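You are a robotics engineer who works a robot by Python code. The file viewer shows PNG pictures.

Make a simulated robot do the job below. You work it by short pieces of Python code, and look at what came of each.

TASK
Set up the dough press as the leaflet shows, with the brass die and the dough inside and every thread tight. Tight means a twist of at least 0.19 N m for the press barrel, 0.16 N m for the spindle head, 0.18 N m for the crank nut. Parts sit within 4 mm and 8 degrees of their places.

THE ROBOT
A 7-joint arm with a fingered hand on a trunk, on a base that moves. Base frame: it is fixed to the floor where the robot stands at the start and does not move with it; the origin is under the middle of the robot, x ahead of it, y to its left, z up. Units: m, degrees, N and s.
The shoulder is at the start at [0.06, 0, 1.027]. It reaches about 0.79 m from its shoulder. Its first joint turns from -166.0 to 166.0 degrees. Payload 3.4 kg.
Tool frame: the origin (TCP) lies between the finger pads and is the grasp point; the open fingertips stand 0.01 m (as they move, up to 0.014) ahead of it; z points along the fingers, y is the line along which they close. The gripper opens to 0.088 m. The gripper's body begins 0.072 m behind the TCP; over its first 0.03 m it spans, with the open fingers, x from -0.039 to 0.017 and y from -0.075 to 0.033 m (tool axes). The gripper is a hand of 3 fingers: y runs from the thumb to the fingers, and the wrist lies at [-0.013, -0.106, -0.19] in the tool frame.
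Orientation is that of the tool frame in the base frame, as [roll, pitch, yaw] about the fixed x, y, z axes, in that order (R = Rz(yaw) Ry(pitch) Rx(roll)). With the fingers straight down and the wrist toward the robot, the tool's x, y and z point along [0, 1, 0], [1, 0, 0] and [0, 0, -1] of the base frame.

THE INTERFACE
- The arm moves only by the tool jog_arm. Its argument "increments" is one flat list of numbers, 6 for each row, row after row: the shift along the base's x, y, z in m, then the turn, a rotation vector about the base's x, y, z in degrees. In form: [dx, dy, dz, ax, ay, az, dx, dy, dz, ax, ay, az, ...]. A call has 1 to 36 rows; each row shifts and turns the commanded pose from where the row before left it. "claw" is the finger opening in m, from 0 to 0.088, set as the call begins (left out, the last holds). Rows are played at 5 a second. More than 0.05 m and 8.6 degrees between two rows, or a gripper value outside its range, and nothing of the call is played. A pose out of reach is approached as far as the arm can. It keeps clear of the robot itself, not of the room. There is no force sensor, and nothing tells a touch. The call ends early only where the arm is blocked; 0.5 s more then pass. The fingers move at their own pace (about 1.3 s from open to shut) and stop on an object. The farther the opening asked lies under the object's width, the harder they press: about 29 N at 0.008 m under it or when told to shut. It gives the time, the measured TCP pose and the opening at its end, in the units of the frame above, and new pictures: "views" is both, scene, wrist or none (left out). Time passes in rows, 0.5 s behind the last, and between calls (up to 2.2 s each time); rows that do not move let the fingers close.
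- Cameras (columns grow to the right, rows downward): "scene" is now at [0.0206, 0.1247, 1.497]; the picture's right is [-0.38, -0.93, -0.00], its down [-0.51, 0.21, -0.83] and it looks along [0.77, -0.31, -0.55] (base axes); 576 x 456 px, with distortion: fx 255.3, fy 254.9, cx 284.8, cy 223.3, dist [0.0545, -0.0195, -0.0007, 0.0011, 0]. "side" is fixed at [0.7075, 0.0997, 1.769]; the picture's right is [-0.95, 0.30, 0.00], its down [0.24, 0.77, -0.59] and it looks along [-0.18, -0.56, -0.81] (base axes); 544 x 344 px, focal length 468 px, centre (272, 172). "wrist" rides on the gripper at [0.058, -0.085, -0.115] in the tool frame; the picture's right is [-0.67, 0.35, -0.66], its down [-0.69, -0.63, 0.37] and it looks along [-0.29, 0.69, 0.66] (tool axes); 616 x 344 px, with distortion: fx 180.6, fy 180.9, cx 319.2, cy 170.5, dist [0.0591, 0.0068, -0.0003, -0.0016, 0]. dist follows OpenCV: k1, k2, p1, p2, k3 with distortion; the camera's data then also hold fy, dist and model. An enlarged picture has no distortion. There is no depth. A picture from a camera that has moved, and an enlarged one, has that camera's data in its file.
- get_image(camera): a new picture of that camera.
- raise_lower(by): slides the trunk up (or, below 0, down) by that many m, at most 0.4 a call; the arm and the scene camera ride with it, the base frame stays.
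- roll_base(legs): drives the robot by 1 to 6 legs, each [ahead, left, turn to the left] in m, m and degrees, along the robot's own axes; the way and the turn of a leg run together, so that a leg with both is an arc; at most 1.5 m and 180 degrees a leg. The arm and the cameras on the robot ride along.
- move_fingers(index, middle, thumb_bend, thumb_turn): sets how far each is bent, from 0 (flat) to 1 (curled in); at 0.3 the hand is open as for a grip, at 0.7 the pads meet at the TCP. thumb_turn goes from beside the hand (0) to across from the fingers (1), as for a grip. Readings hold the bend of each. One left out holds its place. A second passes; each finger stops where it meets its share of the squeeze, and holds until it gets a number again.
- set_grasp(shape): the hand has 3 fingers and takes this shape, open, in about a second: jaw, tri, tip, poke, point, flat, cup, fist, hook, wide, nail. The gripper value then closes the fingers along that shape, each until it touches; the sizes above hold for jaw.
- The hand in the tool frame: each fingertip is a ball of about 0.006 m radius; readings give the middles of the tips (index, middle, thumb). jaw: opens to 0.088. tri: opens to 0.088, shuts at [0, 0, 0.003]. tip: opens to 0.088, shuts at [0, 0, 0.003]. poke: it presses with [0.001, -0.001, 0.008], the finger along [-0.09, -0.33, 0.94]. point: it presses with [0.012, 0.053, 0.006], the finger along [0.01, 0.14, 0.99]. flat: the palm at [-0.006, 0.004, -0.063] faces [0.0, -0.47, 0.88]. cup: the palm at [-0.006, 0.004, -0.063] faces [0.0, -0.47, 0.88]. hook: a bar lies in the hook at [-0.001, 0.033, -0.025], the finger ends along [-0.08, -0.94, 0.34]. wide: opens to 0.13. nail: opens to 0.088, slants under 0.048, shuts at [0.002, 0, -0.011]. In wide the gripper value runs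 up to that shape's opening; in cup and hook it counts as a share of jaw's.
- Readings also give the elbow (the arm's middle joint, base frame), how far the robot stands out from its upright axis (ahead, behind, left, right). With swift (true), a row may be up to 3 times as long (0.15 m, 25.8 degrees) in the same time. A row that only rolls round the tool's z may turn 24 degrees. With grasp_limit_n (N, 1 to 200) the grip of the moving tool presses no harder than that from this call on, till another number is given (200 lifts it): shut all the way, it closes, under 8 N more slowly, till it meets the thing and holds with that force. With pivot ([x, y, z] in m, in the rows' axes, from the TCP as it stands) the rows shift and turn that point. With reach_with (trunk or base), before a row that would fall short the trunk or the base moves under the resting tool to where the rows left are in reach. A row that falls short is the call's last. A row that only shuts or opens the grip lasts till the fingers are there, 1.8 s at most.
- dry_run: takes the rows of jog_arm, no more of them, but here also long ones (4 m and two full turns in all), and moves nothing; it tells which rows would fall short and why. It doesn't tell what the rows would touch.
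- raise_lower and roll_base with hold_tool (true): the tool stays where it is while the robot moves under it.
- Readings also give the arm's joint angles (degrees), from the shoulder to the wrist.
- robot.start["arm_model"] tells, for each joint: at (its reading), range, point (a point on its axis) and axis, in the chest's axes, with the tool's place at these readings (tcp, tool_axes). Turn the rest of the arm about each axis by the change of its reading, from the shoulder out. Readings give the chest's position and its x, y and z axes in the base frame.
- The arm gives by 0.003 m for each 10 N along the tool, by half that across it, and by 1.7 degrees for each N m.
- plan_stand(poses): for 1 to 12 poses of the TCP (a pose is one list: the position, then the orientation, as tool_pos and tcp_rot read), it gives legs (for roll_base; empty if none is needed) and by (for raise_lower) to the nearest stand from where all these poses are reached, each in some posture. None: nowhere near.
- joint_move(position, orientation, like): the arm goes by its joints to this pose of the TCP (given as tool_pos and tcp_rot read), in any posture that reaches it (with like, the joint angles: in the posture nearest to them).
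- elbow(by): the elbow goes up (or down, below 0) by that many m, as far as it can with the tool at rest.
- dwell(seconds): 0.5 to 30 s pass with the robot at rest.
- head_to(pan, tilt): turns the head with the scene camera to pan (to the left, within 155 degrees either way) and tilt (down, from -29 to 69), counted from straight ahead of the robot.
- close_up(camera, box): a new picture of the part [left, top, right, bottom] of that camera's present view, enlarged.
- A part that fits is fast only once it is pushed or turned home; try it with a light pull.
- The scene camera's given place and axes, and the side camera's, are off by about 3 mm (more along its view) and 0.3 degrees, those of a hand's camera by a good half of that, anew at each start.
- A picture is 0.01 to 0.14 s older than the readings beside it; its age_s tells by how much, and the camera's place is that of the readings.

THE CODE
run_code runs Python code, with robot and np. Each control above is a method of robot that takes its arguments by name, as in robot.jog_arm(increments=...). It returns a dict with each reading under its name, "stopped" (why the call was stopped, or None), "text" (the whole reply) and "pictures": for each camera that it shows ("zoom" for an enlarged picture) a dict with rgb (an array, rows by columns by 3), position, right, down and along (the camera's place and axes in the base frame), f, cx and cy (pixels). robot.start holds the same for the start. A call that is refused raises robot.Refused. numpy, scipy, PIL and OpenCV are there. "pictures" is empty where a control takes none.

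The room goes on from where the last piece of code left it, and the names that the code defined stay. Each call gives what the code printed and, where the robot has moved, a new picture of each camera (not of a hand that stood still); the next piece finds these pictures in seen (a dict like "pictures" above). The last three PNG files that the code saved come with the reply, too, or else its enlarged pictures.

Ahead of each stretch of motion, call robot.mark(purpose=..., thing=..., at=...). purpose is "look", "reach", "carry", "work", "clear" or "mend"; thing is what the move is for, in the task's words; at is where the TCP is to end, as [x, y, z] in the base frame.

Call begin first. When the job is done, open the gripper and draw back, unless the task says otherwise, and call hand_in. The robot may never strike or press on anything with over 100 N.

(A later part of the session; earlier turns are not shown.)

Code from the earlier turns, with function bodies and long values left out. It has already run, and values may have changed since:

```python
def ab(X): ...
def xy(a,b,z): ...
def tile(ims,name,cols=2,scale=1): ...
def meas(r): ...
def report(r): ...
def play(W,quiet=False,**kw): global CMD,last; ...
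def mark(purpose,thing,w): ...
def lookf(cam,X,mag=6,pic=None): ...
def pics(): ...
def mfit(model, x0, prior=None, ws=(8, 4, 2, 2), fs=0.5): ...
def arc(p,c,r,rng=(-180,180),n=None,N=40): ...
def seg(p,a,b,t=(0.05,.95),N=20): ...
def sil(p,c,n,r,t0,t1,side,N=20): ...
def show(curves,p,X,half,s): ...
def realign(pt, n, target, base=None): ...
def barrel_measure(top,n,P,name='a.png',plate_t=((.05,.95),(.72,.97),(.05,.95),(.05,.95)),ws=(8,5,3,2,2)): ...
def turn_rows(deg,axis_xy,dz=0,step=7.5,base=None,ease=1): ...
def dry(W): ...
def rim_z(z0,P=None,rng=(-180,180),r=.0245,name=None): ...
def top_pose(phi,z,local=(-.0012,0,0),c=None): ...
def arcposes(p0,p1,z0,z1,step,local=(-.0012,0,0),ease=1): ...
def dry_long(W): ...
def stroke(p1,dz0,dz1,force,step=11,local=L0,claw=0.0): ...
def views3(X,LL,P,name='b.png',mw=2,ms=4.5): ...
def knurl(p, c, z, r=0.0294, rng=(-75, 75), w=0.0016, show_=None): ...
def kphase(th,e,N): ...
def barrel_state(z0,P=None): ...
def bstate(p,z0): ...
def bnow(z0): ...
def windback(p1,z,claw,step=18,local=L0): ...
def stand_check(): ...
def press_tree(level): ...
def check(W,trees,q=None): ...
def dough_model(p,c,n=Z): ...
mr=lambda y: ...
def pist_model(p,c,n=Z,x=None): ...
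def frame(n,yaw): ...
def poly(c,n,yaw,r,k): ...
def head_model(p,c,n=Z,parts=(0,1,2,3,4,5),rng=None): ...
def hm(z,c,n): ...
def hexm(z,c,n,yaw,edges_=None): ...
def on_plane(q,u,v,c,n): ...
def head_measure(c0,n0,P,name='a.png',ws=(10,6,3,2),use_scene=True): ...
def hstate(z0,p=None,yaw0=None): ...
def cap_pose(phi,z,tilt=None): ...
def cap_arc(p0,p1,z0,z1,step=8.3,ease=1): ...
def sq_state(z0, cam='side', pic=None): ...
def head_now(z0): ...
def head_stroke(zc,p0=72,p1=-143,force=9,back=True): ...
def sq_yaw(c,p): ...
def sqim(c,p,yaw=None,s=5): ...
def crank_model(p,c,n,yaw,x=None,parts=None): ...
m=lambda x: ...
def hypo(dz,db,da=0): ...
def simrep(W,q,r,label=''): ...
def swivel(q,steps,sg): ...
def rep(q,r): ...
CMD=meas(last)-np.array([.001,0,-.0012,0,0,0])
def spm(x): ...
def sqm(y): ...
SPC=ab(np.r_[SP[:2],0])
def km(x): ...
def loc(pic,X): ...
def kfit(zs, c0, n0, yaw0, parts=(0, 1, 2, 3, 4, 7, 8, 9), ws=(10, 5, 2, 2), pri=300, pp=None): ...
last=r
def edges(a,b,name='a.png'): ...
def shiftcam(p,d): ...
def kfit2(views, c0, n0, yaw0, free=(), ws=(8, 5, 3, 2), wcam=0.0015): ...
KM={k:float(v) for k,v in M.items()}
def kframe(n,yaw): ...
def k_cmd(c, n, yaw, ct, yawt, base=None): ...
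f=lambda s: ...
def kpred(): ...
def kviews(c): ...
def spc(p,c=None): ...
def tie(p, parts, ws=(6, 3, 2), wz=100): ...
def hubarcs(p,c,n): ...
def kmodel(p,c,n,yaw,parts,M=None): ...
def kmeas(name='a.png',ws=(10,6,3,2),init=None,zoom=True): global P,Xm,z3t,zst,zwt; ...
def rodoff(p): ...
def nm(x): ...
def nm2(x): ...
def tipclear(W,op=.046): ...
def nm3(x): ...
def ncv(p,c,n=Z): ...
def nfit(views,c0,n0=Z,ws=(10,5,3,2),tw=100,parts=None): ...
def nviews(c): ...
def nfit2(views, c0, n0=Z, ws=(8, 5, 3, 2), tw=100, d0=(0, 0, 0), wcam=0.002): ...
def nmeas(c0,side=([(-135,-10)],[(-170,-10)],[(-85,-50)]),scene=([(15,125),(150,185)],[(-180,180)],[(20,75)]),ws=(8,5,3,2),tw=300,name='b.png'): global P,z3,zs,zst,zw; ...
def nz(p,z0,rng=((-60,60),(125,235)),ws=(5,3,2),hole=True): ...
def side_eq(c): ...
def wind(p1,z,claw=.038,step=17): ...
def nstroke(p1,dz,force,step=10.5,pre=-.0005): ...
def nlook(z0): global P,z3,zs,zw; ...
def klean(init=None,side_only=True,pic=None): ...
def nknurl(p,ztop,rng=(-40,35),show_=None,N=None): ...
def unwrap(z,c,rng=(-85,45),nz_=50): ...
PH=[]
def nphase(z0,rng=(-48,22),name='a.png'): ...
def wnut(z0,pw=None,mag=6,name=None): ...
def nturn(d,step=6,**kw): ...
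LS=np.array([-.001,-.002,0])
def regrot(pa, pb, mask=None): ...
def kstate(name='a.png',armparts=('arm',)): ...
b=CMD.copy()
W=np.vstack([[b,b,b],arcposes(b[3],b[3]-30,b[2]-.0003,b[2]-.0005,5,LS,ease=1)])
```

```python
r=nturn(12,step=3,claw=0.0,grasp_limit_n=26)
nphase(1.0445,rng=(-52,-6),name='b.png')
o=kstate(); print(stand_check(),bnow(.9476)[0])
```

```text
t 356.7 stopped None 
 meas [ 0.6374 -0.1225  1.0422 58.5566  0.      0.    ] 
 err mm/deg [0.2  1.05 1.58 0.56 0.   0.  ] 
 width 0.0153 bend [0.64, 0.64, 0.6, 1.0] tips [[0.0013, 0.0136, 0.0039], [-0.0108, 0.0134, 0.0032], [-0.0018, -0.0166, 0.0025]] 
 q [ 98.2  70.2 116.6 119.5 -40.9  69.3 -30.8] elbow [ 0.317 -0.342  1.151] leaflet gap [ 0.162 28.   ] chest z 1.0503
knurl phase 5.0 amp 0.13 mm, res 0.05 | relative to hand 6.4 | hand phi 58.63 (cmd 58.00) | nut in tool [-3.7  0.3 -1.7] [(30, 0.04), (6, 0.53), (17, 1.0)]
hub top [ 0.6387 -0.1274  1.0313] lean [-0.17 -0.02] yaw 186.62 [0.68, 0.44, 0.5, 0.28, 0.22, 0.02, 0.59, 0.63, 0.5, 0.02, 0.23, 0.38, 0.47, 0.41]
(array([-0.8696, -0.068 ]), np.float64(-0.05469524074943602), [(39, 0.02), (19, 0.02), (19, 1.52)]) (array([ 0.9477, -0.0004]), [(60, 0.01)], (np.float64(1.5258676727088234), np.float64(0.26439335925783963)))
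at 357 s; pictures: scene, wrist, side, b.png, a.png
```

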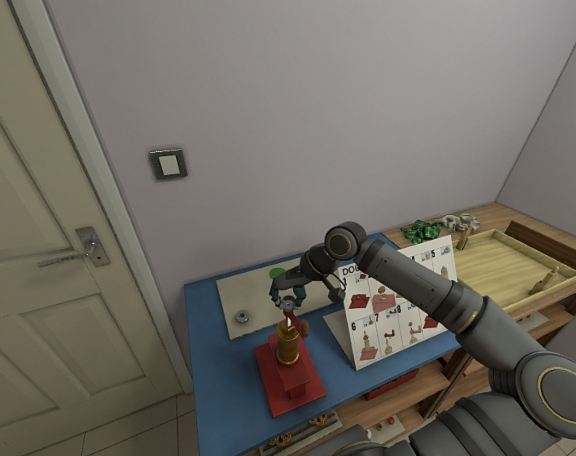

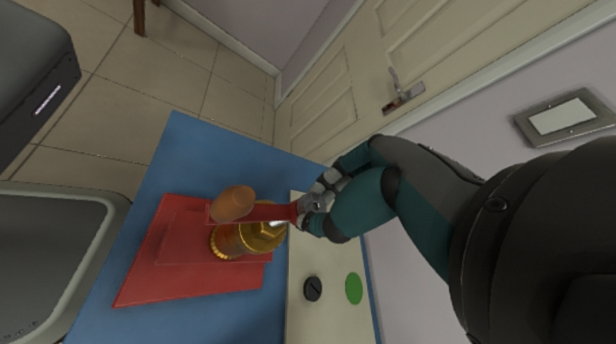

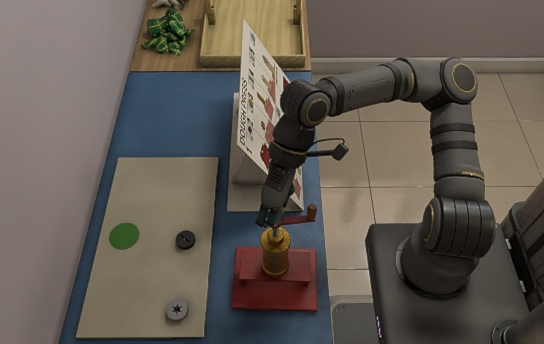

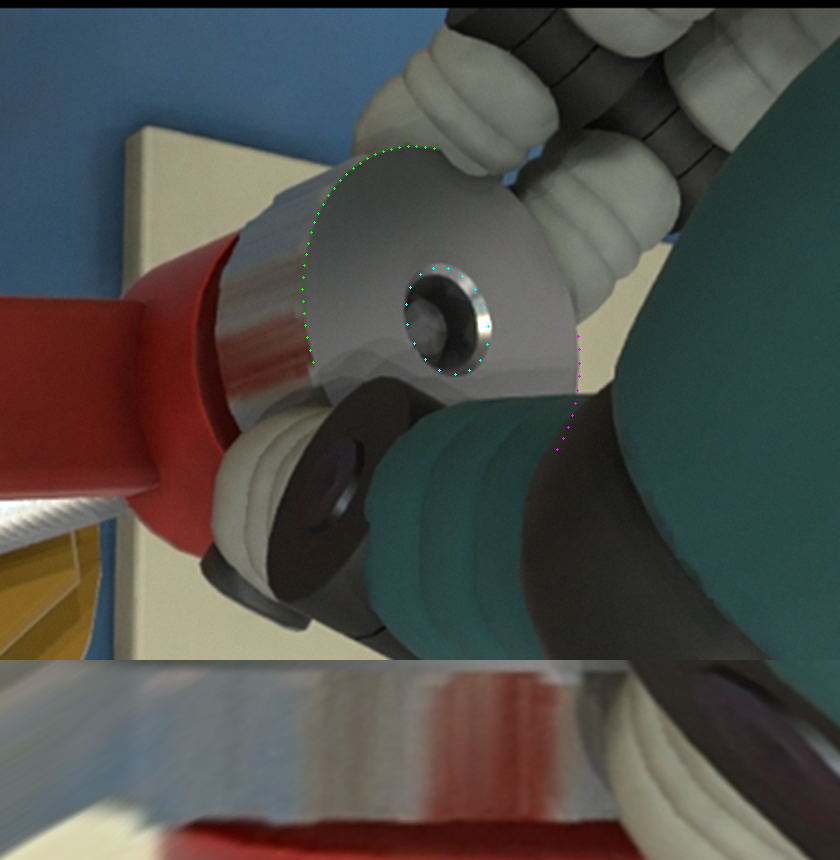

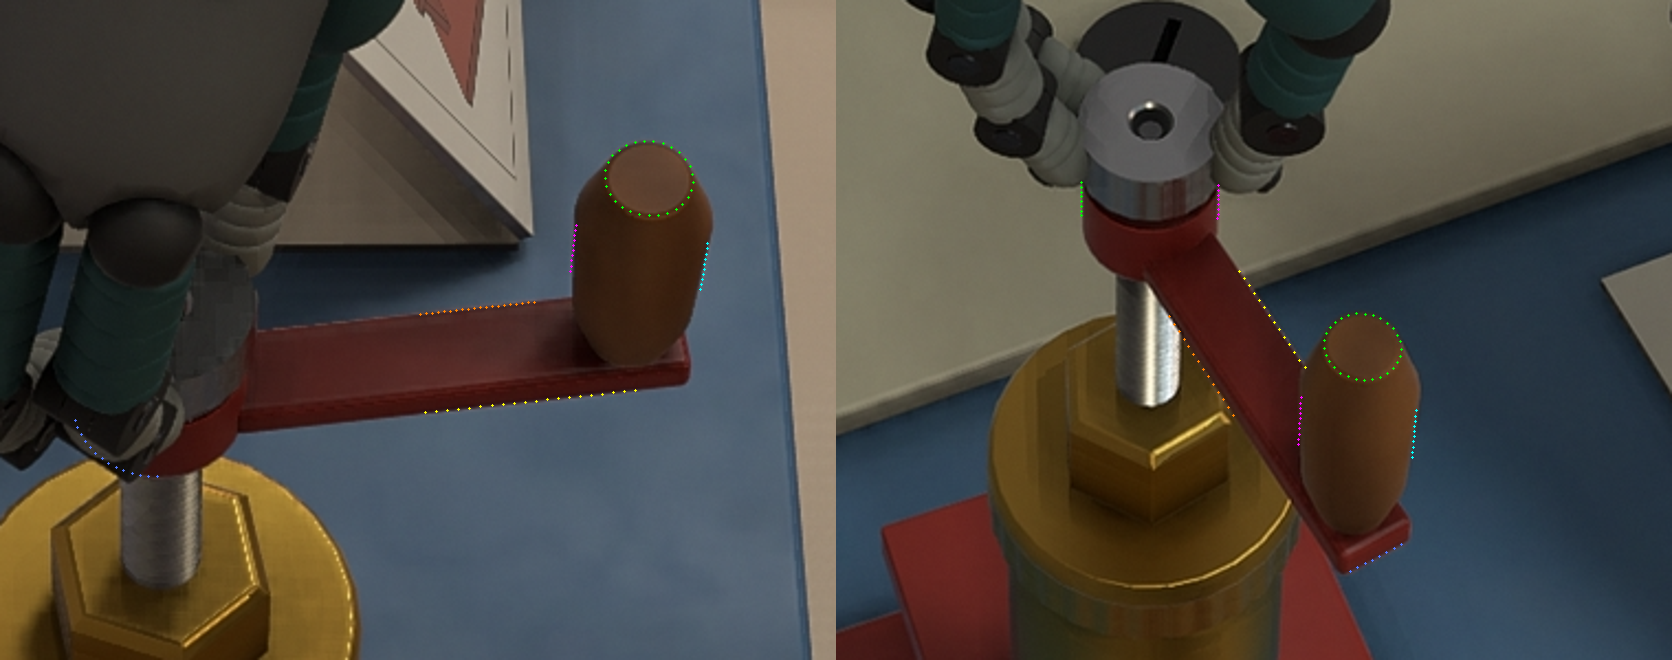

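```python
r=nturn(15,step=4)
nphase(1.0445,rng=(-52,-6),name='b.png')
o=kstate(); print(stand_check(),bnow(.9476)[0])
```

```text
t 358.1 stopped None 
 meas [ 0.6369 -0.1214  1.0421 43.7566  0.2    -0.    ] 
 err mm/deg [-0.92  2.27  1.52  0.76  0.2   0.  ] 
 width 0.0153 bend [0.65, 0.64, 0.6, 1.0] tips [[0.0013, 0.0136, 0.0039], [-0.0108, 0.0134, 0.0032], [-0.0052, -0.0171, 0.002]] 
 q [105.2  65.2 119.1 125.2 -42.7  61.2 -16.8] elbow [ 0.29  -0.331  1.176] leaflet gap [ 0.174 28.   ] chest z 1.0504
knurl phase 18.1 amp 0.14 mm, res 0.06 | relative to hand 14.3 | hand phi 43.81 (cmd 43.00) | nut in tool [-4.8  0.3 -1.7] [(30, 0.13), (7, 0.39), (15, 1.13)]
hub top [ 0.6386 -0.1276  1.0311] lean [0.06 0.08] yaw 186.26 [0.87, 0.54, 0.62, 0.48, 0.24, 0.13, 0.28, 0.38, 0.5, 0.24, 0.26, 0.23, 0.21, 0.54]
(array([-0.8958, -0.0675]), np.float64(-0.038513202450500376), [(39, 0.03), (18, 0.03), (19, 1.52)]) (array([ 0.9477, -0.0004]), [(60, 0.01)], (np.float64(1.5833587553988135), np.float64(0.2587690979027884)))
at 358 s; pictures: scene, wrist, side, b.png, a.png
```

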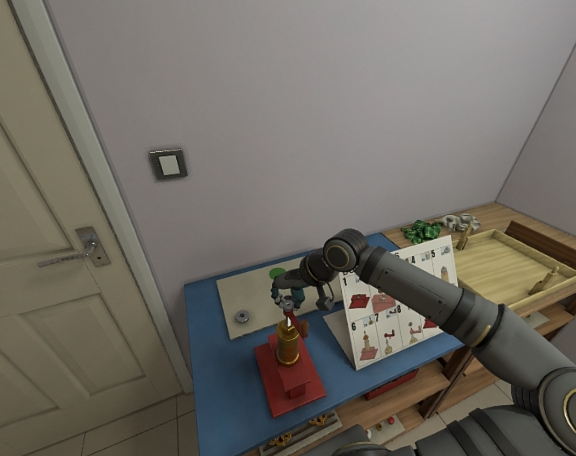

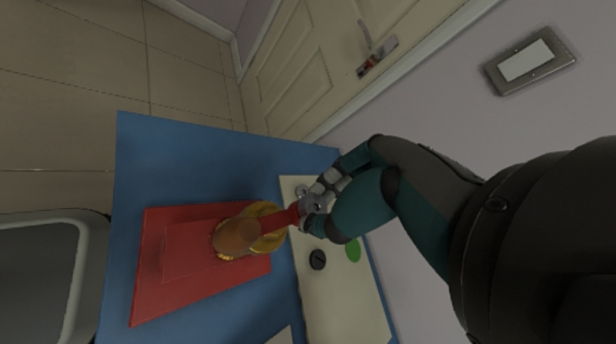

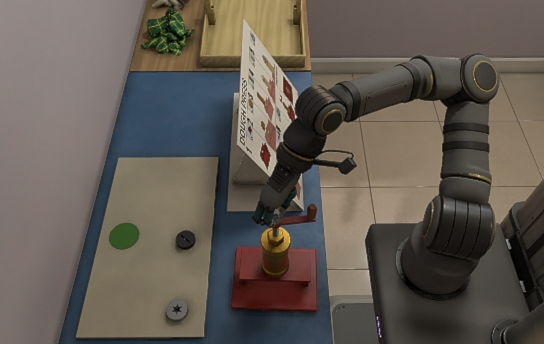

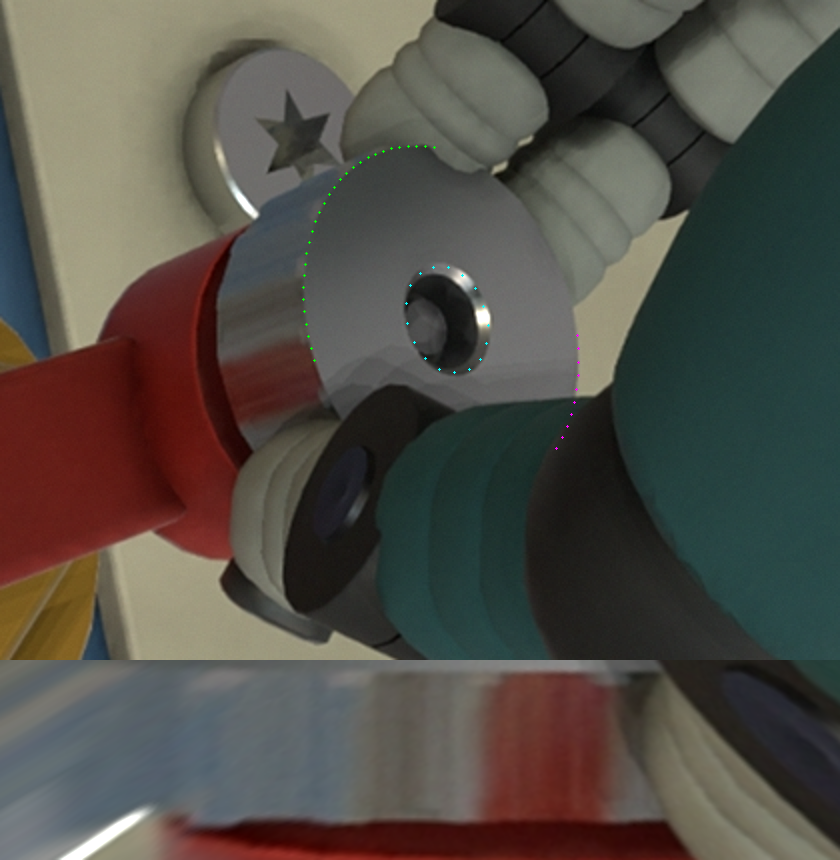

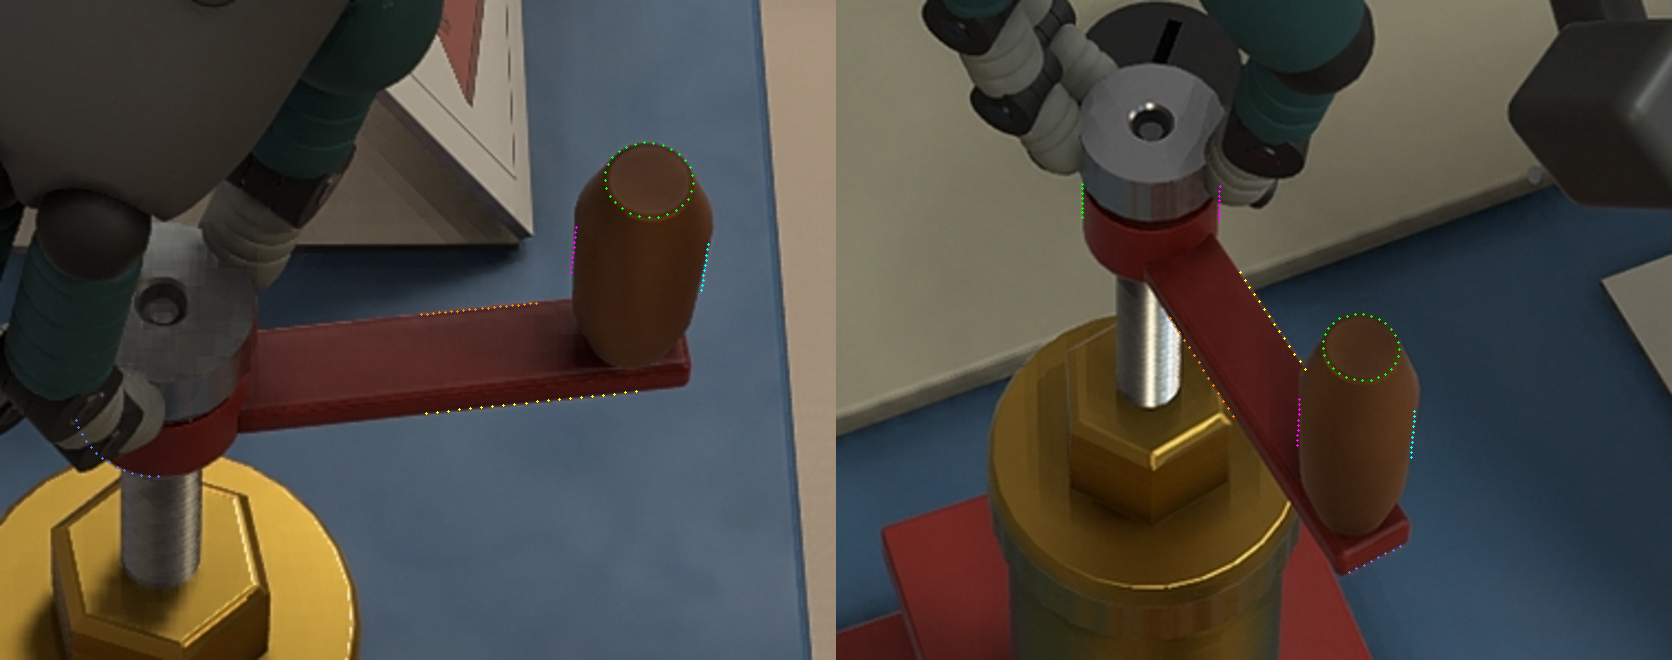

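```python
r=nturn(10,step=3)
nphase(1.0445,rng=(-52,-6),name='b.png')
o=kstate(); print(stand_check(),bnow(.9476)[0])
```

```text
t 359.4 stopped None 
 meas [ 0.6398 -0.1242  1.0418 33.7566  0.      0.1   ] 
 err mm/deg [ 1.68 -0.31  1.24  0.76  0.    0.1 ] 
 width 0.0153 bend [0.63, 0.66, 0.6, 1.0] tips [[0.0014, 0.0143, 0.0023], [-0.011, 0.0119, 0.0026], [-0.0019, -0.0167, 0.002]] 
 q [109.7  60.8 121.2 128.1 -44.2  56.5  -6.9] elbow [ 0.274 -0.315  1.192] leaflet gap [ 0.178 28.   ] chest z 1.0485
knurl phase 11.2 amp 0.15 mm, res 0.06 | relative to hand 17.4 | hand phi 33.82 (cmd 33.00) | nut in tool [-0.5 -0.6 -2.4] [(24, 0.04), (7, 1.18), (17, 0.77)]
hub top [ 0.6386 -0.1275  1.0311] lean [-0.04  0.22] yaw 186.19 [0.9, 0.45, 0.62, 0.28, 0.22, 0.02, 0.75, 0.38, 0.5, 0.25, 0.24, 0.23, 0.01, 1.0]
(array([-0.9562, -0.038 ]), np.float64(-0.029216593763536046), [(39, 0.04), (12, 0.09), (19, 1.58)]) (array([ 0.9477, -0.0005]), [(60, 0.01)], (np.float64(1.5002122869830883), np.float64(0.25995546819472287)))
at 359 s; pictures: scene, wrist, side, b.png, a.png
```

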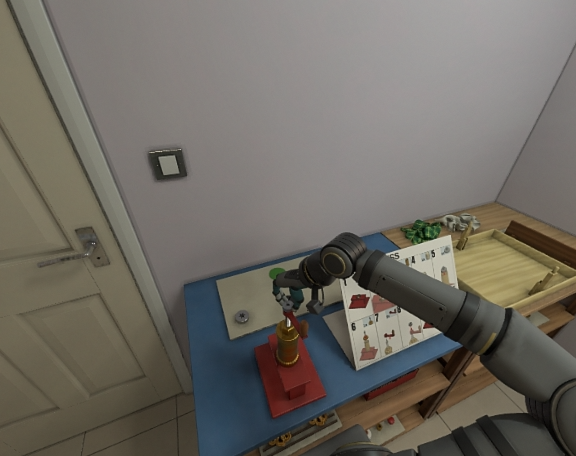

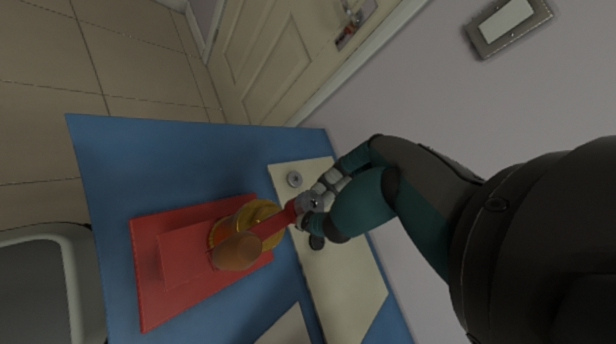

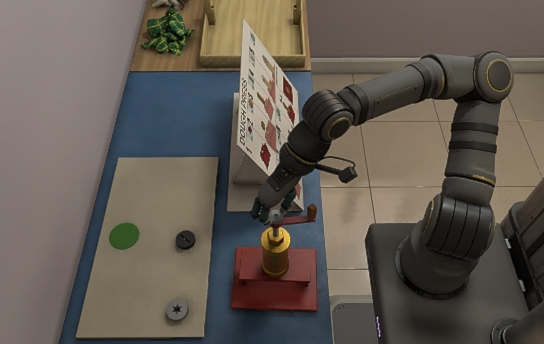

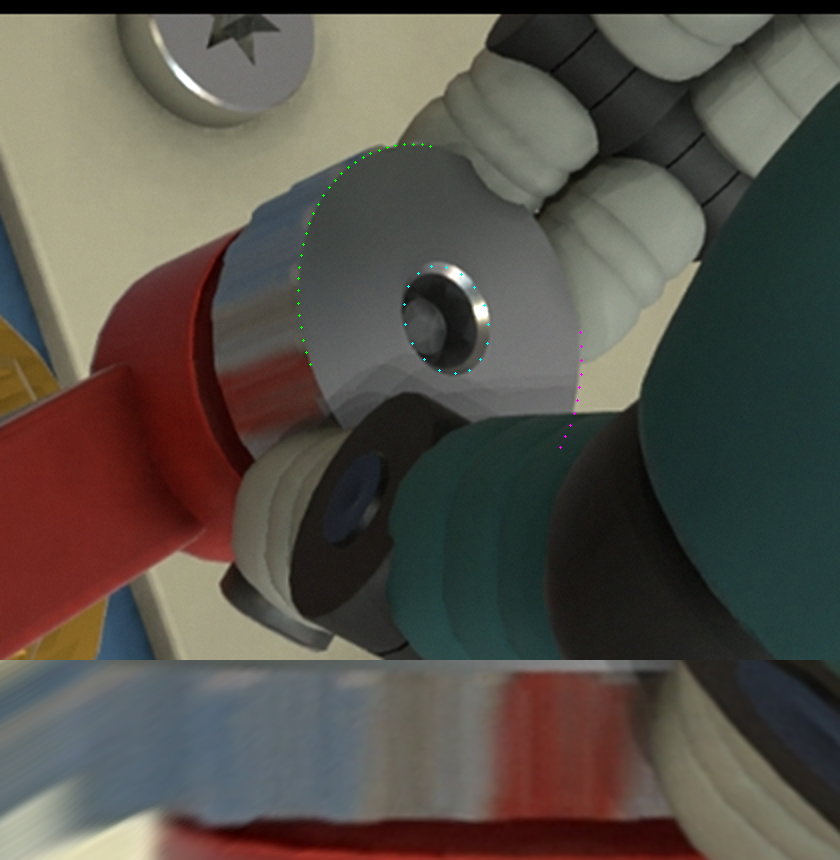

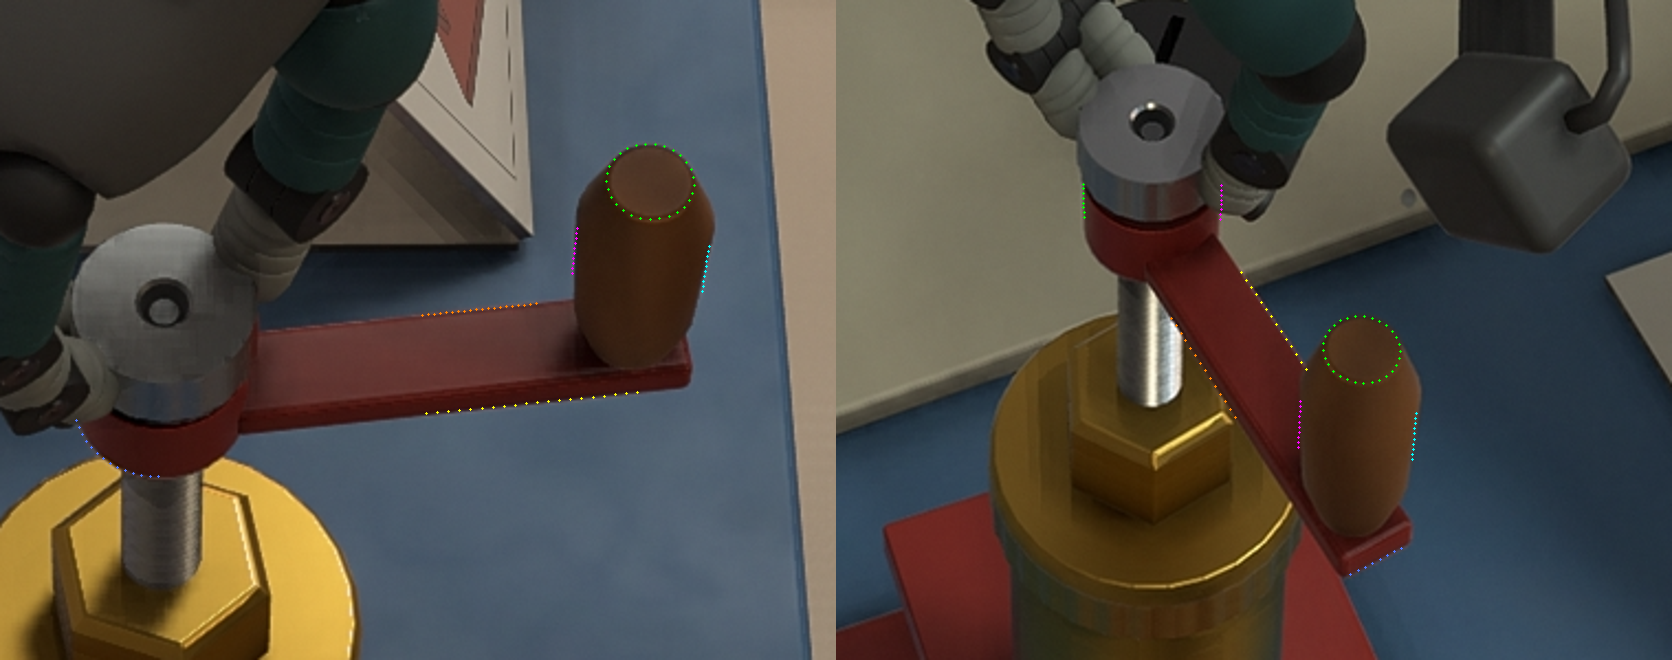

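```python
A_=PH[-1]; za=lookf('wrist',xy(SPC[0],SPC[1],1.03),2,A_['pw'])
r=play([CMD,CMD],claw=.038)
nphase(1.0445,rng=(-52,-6),name='b.png'); B_=PH[-1]
rr=regrot(A_['pw'],B_['pw']); print('turn (deg, table axes), shift (mm, tool axes)',rr,'twist N m',-rr[0][2]/1.7)
o=kstate()
```

```text
t 361.0 stopped None 
 meas [ 0.6397 -0.1239  1.0413 33.4566 -0.1     0.1   ] 
 err mm/deg [ 1.59 -0.02  0.74  0.46 -0.1   0.1 ] 
 width 0.0382 bend [0.53, 0.53, 0.53, 1.0] tips [[0.0048, 0.0248, 0.0028], [-0.0098, 0.0249, 0.003], [-0.0004, -0.0259, 0.001]] 
 q [109.9  60.6 121.2 128.2 -44.3  56.3  -6.5] elbow [ 0.274 -0.316  1.192] leaflet gap [ 0.178 28.   ] chest z 1.0484
knurl phase 12.2 amp 0.14 mm, res 0.06 | relative to hand 18.7 | hand phi 33.44 (cmd 33.00) | nut in tool [-1.1  0.  -2.2] [(25, 0.07), (10, 0.03), (16, 1.19)]
turn (deg, table axes), shift (mm, tool axes) (array([-0.022,  0.013, -0.275]), array([0.4 , 0.8 , 1.58]), 169) twist N m 0.16176470588235295
hub top [ 0.6384 -0.1274  1.0312] lean [0.07 0.25] yaw 186.62 [0.69, 0.51, 0.89, 0.47, 0.04, 0.06, 0.49, 0.48, 0.62, 0.23, 0.27, 0.27, 0.1, 0.78]
at 361 s; pictures: scene, wrist, side, b.png, a.png
```

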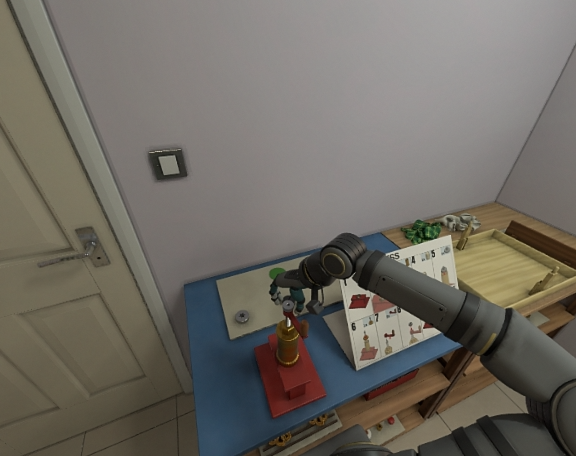

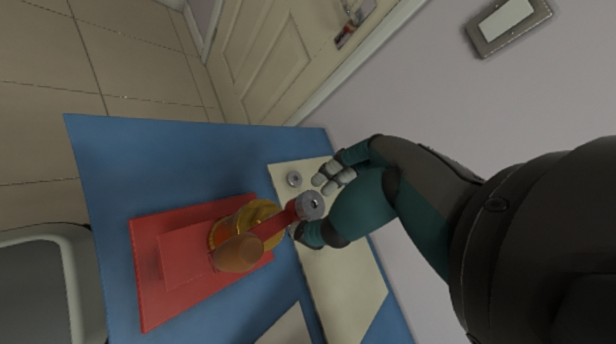

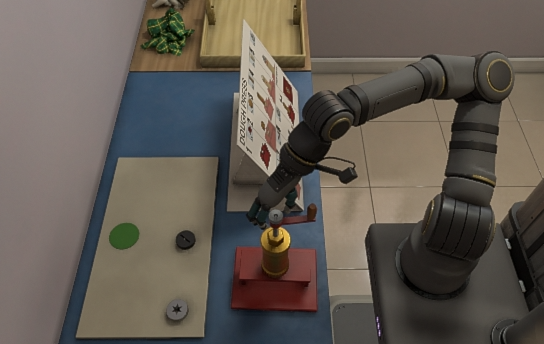

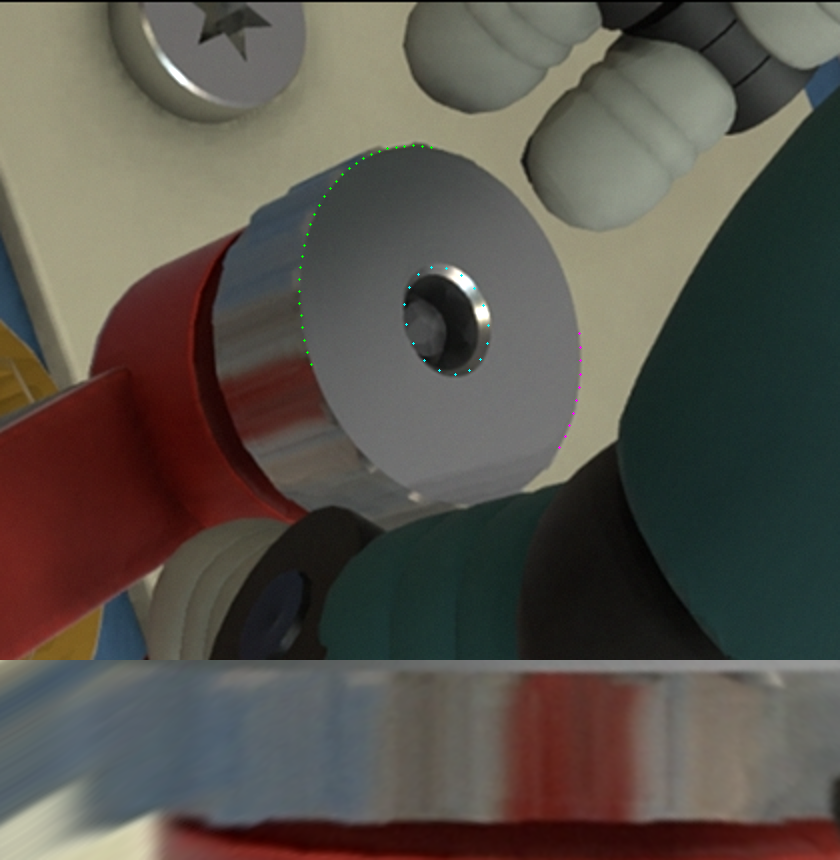

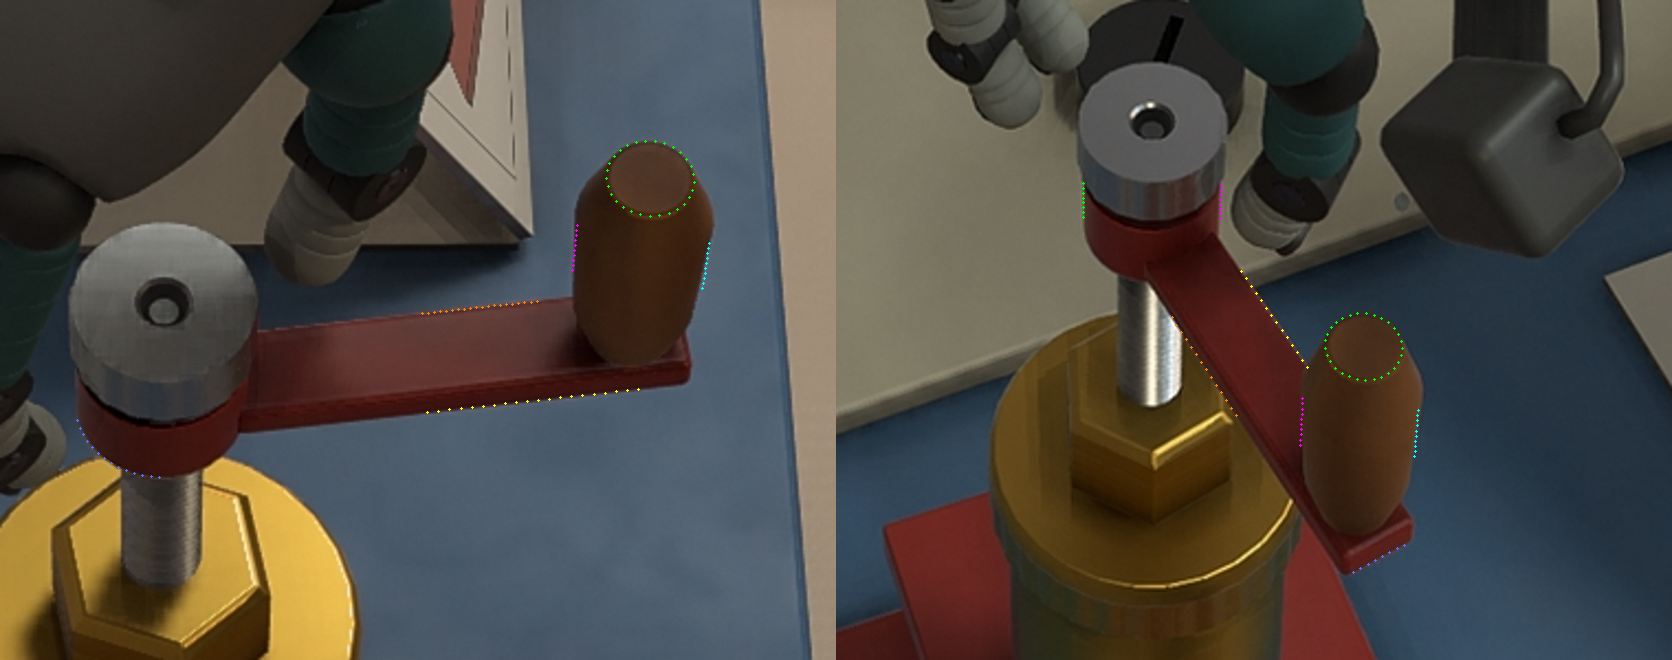

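```python
r=play([CMD-[0,0,.0015,0,0,0]],quiet=True); print(meas(last))
b=CMD.copy(); W=np.vstack([[b,b,b,b],arcposes(b[3],b[3]-16,b[2]-.0003,b[2]-.0005,3.5,LS,ease=1)])
mark('work','crank nut',W[-1])
r=play(W,claw=0.0,grasp_limit_n=200)
nphase(1.0445,rng=(-52,-6),name='b.png')
o=kstate(); print(stand_check(),bnow(.9476)[0])
```

```text
[ 0.6397 -0.1248  1.0395 33.4566 -0.1     0.1   ]
t 365.2 stopped None 
 meas [ 0.6394 -0.1255  1.0394 17.5566 -0.2    -0.    ] 
 err mm/deg [ 0.76 -1.21  0.84  0.56 -0.2   0.  ] 
 width 0.0136 bend [0.64, 0.65, 0.6, 1.0] tips [[0.0067, 0.0131, 0.0018], [-0.0094, 0.0123, 0.0027], [-0.0047, -0.0162, 0.0015]] 
 q [118.   53.2 126.5 133.  -46.8  50.1  11. ] elbow [ 0.253 -0.287  1.222] leaflet gap [ 0.183 25.   ] chest z 1.0484
knurl phase 12.3 amp 0.13 mm, res 0.05 | relative to hand 14.7 | hand phi 17.61 (cmd 17.00) | nut in tool [-0.8  1.1 -4.3] [(22, 0.02), (9, 0.21), (17, 1.05)]
hub top [ 0.6386 -0.1276  1.0311] lean [-0.19  0.  ] yaw 186.47 [0.73, 0.75, 0.5, 0.73, 0.27, 0.02, 0.24, 0.25, 0.48, 0.26, 0.48, 0.29, 0.13, 0.99]
(array([ 0.0878, -0.0724]), np.float64(-0.06284967705709943), [(38, 0.02), (20, 0.25), (6, 0.25)]) (array([ 0.9477, -0.0005]), [(60, 0.01)], (np.float64(1.5039430689161473), np.float64(0.2631350179409134)))
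at 365 s; pictures: scene, wrist, side, b.png, a.png
```

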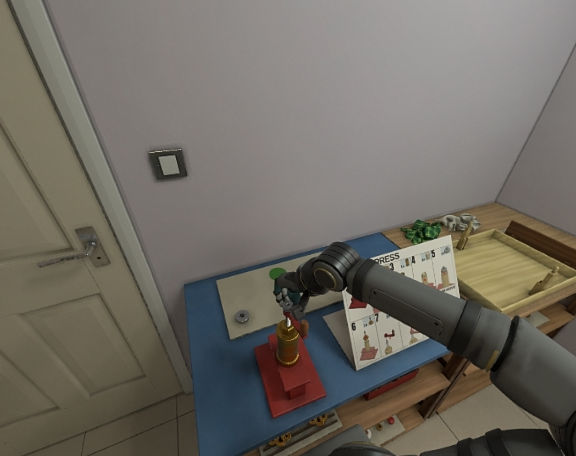

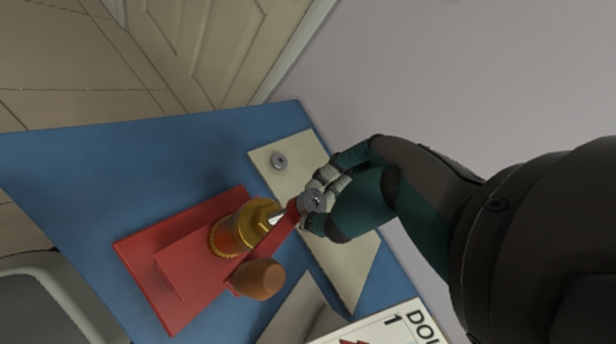

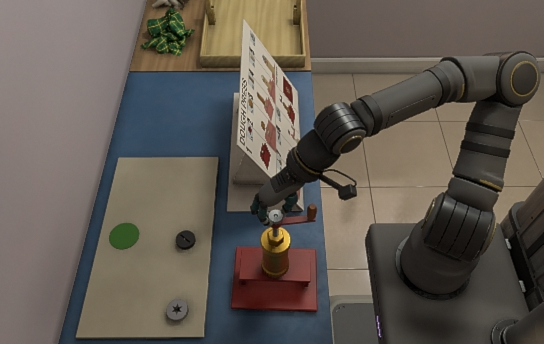

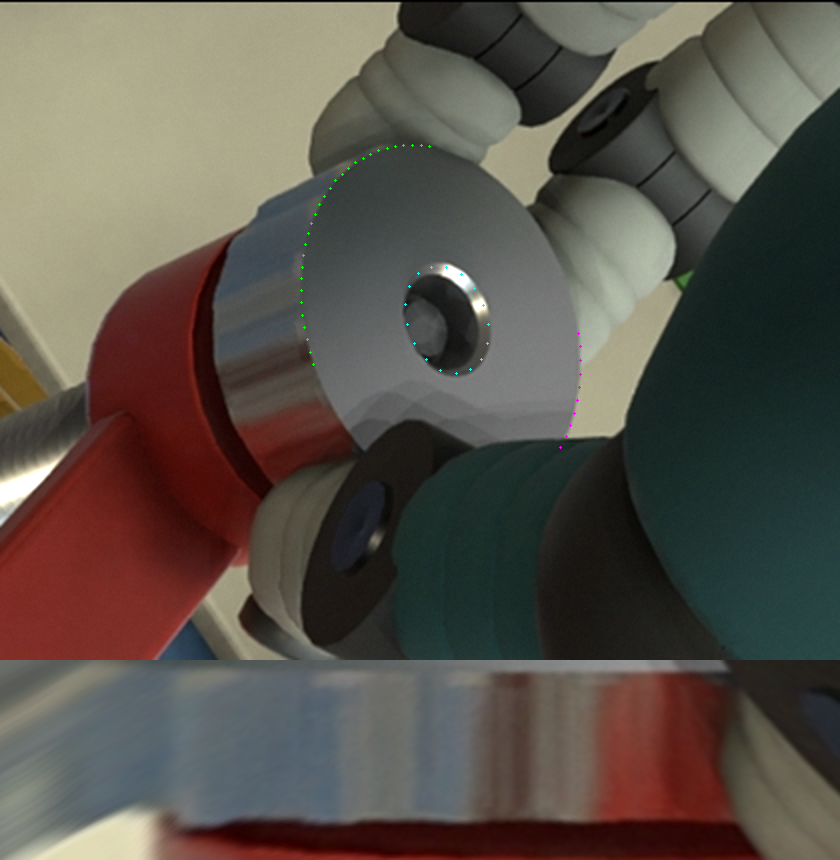

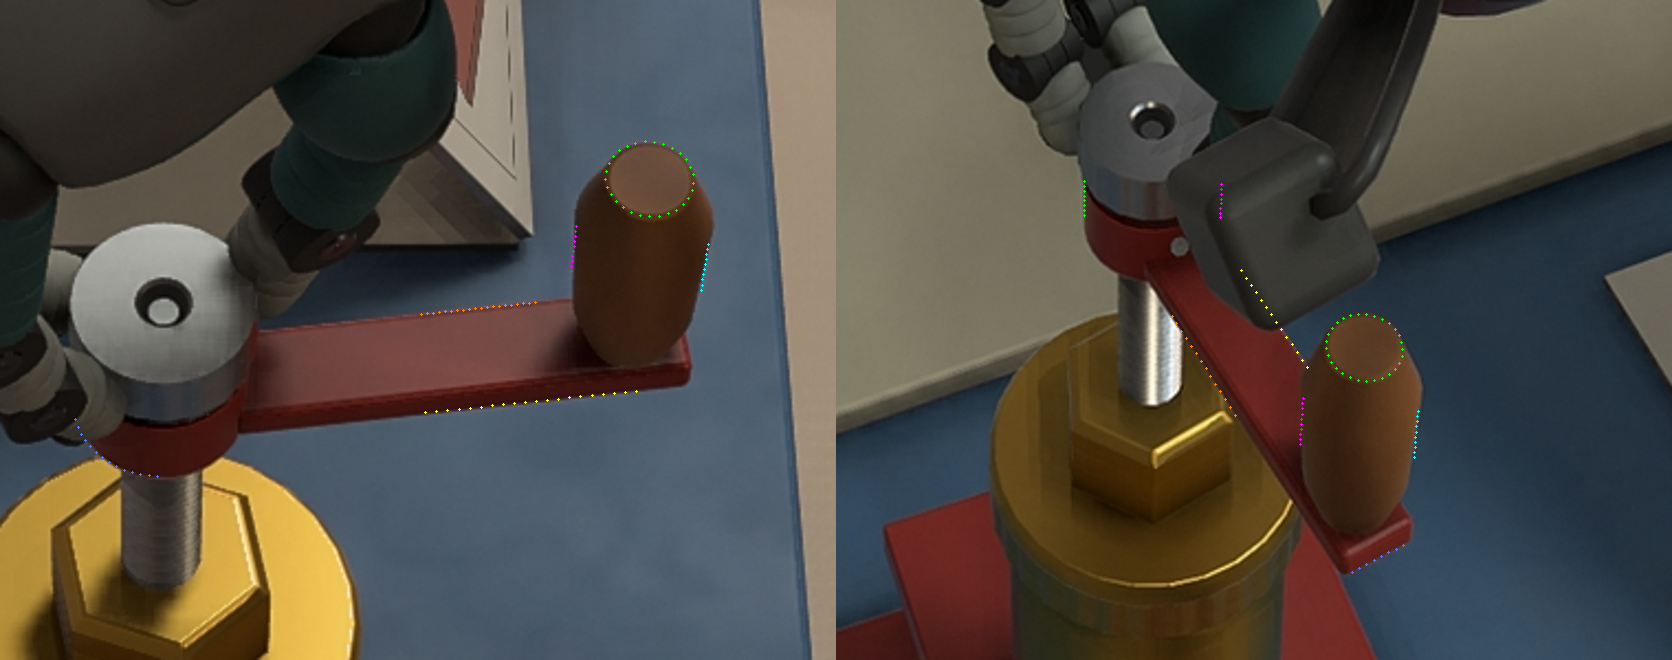

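```python
C_=PH[-1]
r=robot.move_fingers(index=0.72,middle=0.72,thumb_bend=0.72,thumb_turn=0.92); last=r; report(r)
nphase(1.0445,rng=(-52,-6),name='b.png')
rr=regrot(C_['pw'],PH[-1]['pw']); print('turn (deg, table axes), shift (mm, tool axes)',rr,'added twist N m',rr[0][2]/1.7)
o=kstate()
```

```text
t 366.2 stopped None 
 meas [ 0.6417 -0.1225  1.0418 17.4566  0.     -0.2   ] 
 err mm/deg [ 3.09  1.72  3.24  0.46  0.   -0.2 ] 
 width 0.008 bend [0.64, 0.66, 0.7, 0.91] tips [[0.0057, 0.0101, 0.0041], [-0.0105, 0.0091, 0.0041], [0.0147, -0.0114, 0.0041]] 
 q [117.8  52.8 126.6 132.7 -46.7  49.8  11.4] elbow [ 0.256 -0.286  1.224] leaflet gap [ 0.185 25.   ] chest z 1.049
knurl phase 12.3 amp 0.50 mm, res 0.71 | relative to hand 14.8 | hand phi 17.49 (cmd 17.00) | nut in tool [ 1.4 -7.2 -8. ] [(18, 0.27), (2, 0.12), (4, 0.79)]
turn (deg, table axes), shift (mm, tool axes) (array([-0.104, -0.208, -0.083]), array([1.85, 5.54, 1.21]), 71) added twist N m -0.04882352941176471
hub top [ 0.6384 -0.1275  1.0314] lean [-0.44  0.05] yaw 186.67 [0.61, 0.49, 0.61, 0.17, 0.34, 0.18, 0.31, 0.37, 0.38, 0.26, 0.47, 0.14, 1.21, 0.05]
at 366 s; pictures: scene, wrist, side, b.png, a.png
```

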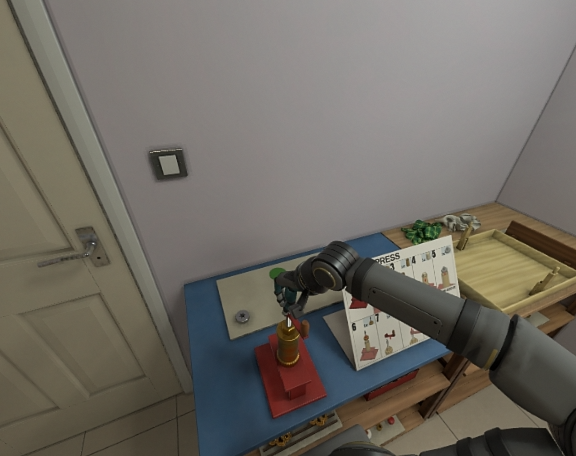

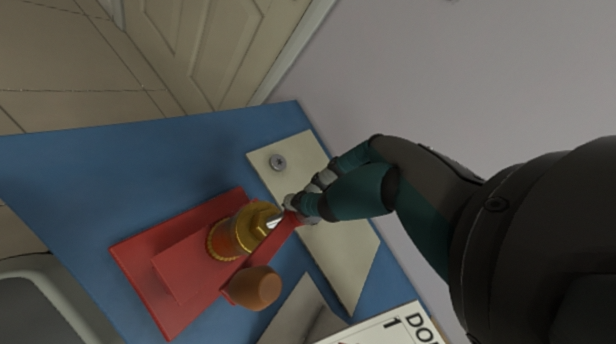

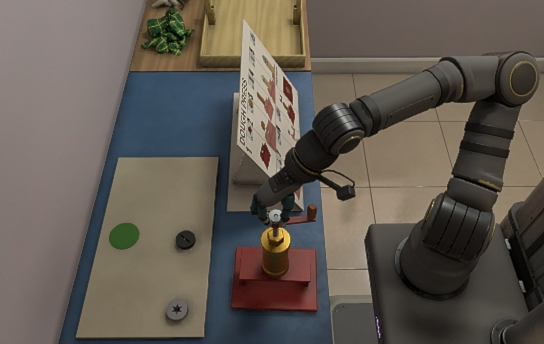

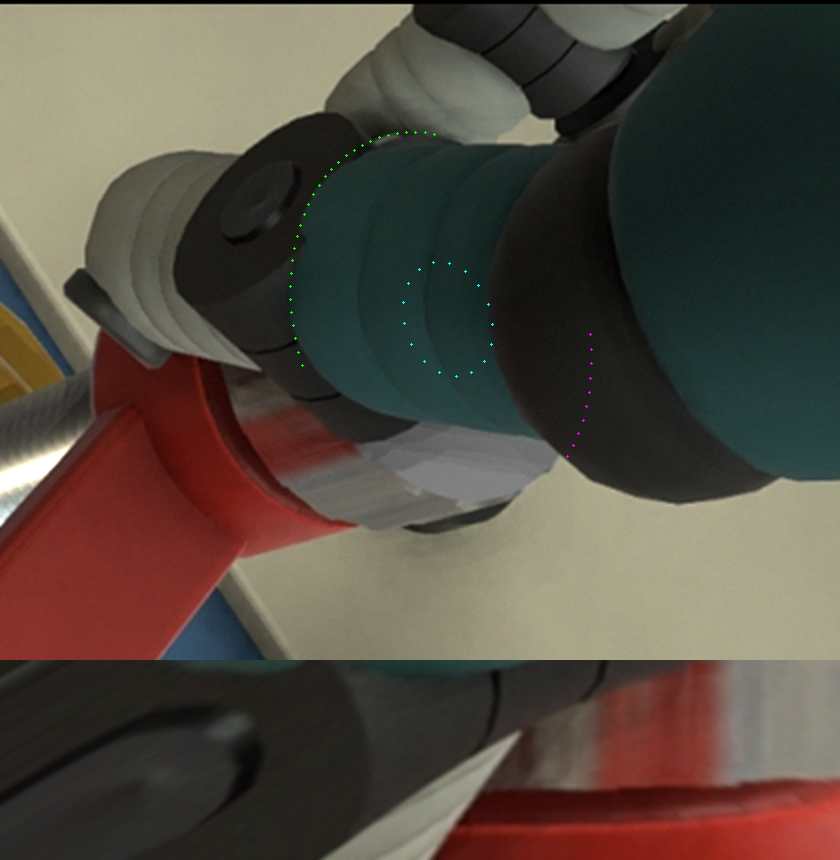

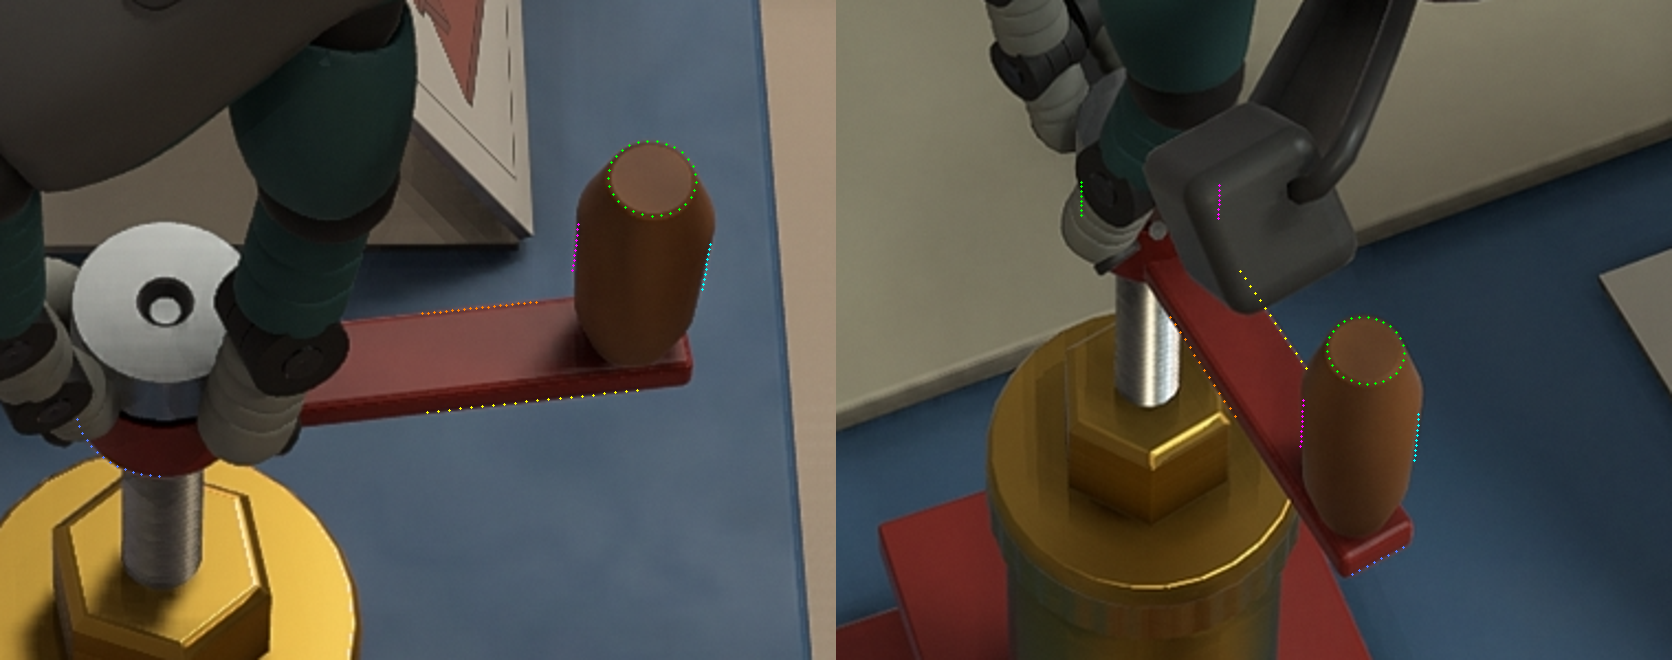

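```python
r=robot.move_fingers(index=0.53,middle=0.53,thumb_bend=0.5); last=r; report(r)
P=pics(); o=kstate(); print(stand_check(),bnow(.9476)[0])
nphase(1.0445,rng=(-52,-6),name='b.png')
```

```text
t 367.4 stopped None 
 meas [ 0.6396 -0.1255  1.0401 17.3566 -0.2     0.2   ] 
 err mm/deg [ 0.98 -1.24  1.54  0.36 -0.2   0.2 ] 
 width 0.0398 bend [0.53, 0.53, 0.5, 0.93] tips [[0.0051, 0.0239, 0.0039], [-0.0094, 0.0247, 0.0038], [0.0101, -0.0301, 0.0033]] 
 q [118.1  53.  126.7 132.9 -46.7  50.1  11.3] elbow [ 0.255 -0.285  1.223] leaflet gap [ 0.183 25.   ] chest z 1.0493
hub top [ 0.6386 -0.1277  1.0311] lean [-0.12 -0.19] yaw 186.57 [0.56, 0.63, 0.62, 0.5, 0.24, 0.32, 0.36, 0.41, 0.4, 0.26, 0.49, 0.48, 0.03, 1.27]
(array([ 0.1276, -0.0903]), np.float64(-0.0666664069669024), [(39, 0.04), (20, 0.12), (6, 0.26)]) (array([ 0.9477, -0.0005]), [(60, 0.0)], (np.float64(1.5527896218835382), np.float64(0.26240356465605136)))
knurl phase 12.6 amp 0.15 mm, res 0.05 | relative to hand 15.1 | hand phi 17.52 (cmd 17.00) | nut in tool [-0.3  0.3 -4.3] [(25, 0.15), (4, 1.55), (17, 0.81)]
at 367 s; pictures: scene, wrist, side, a.png, b.png
```

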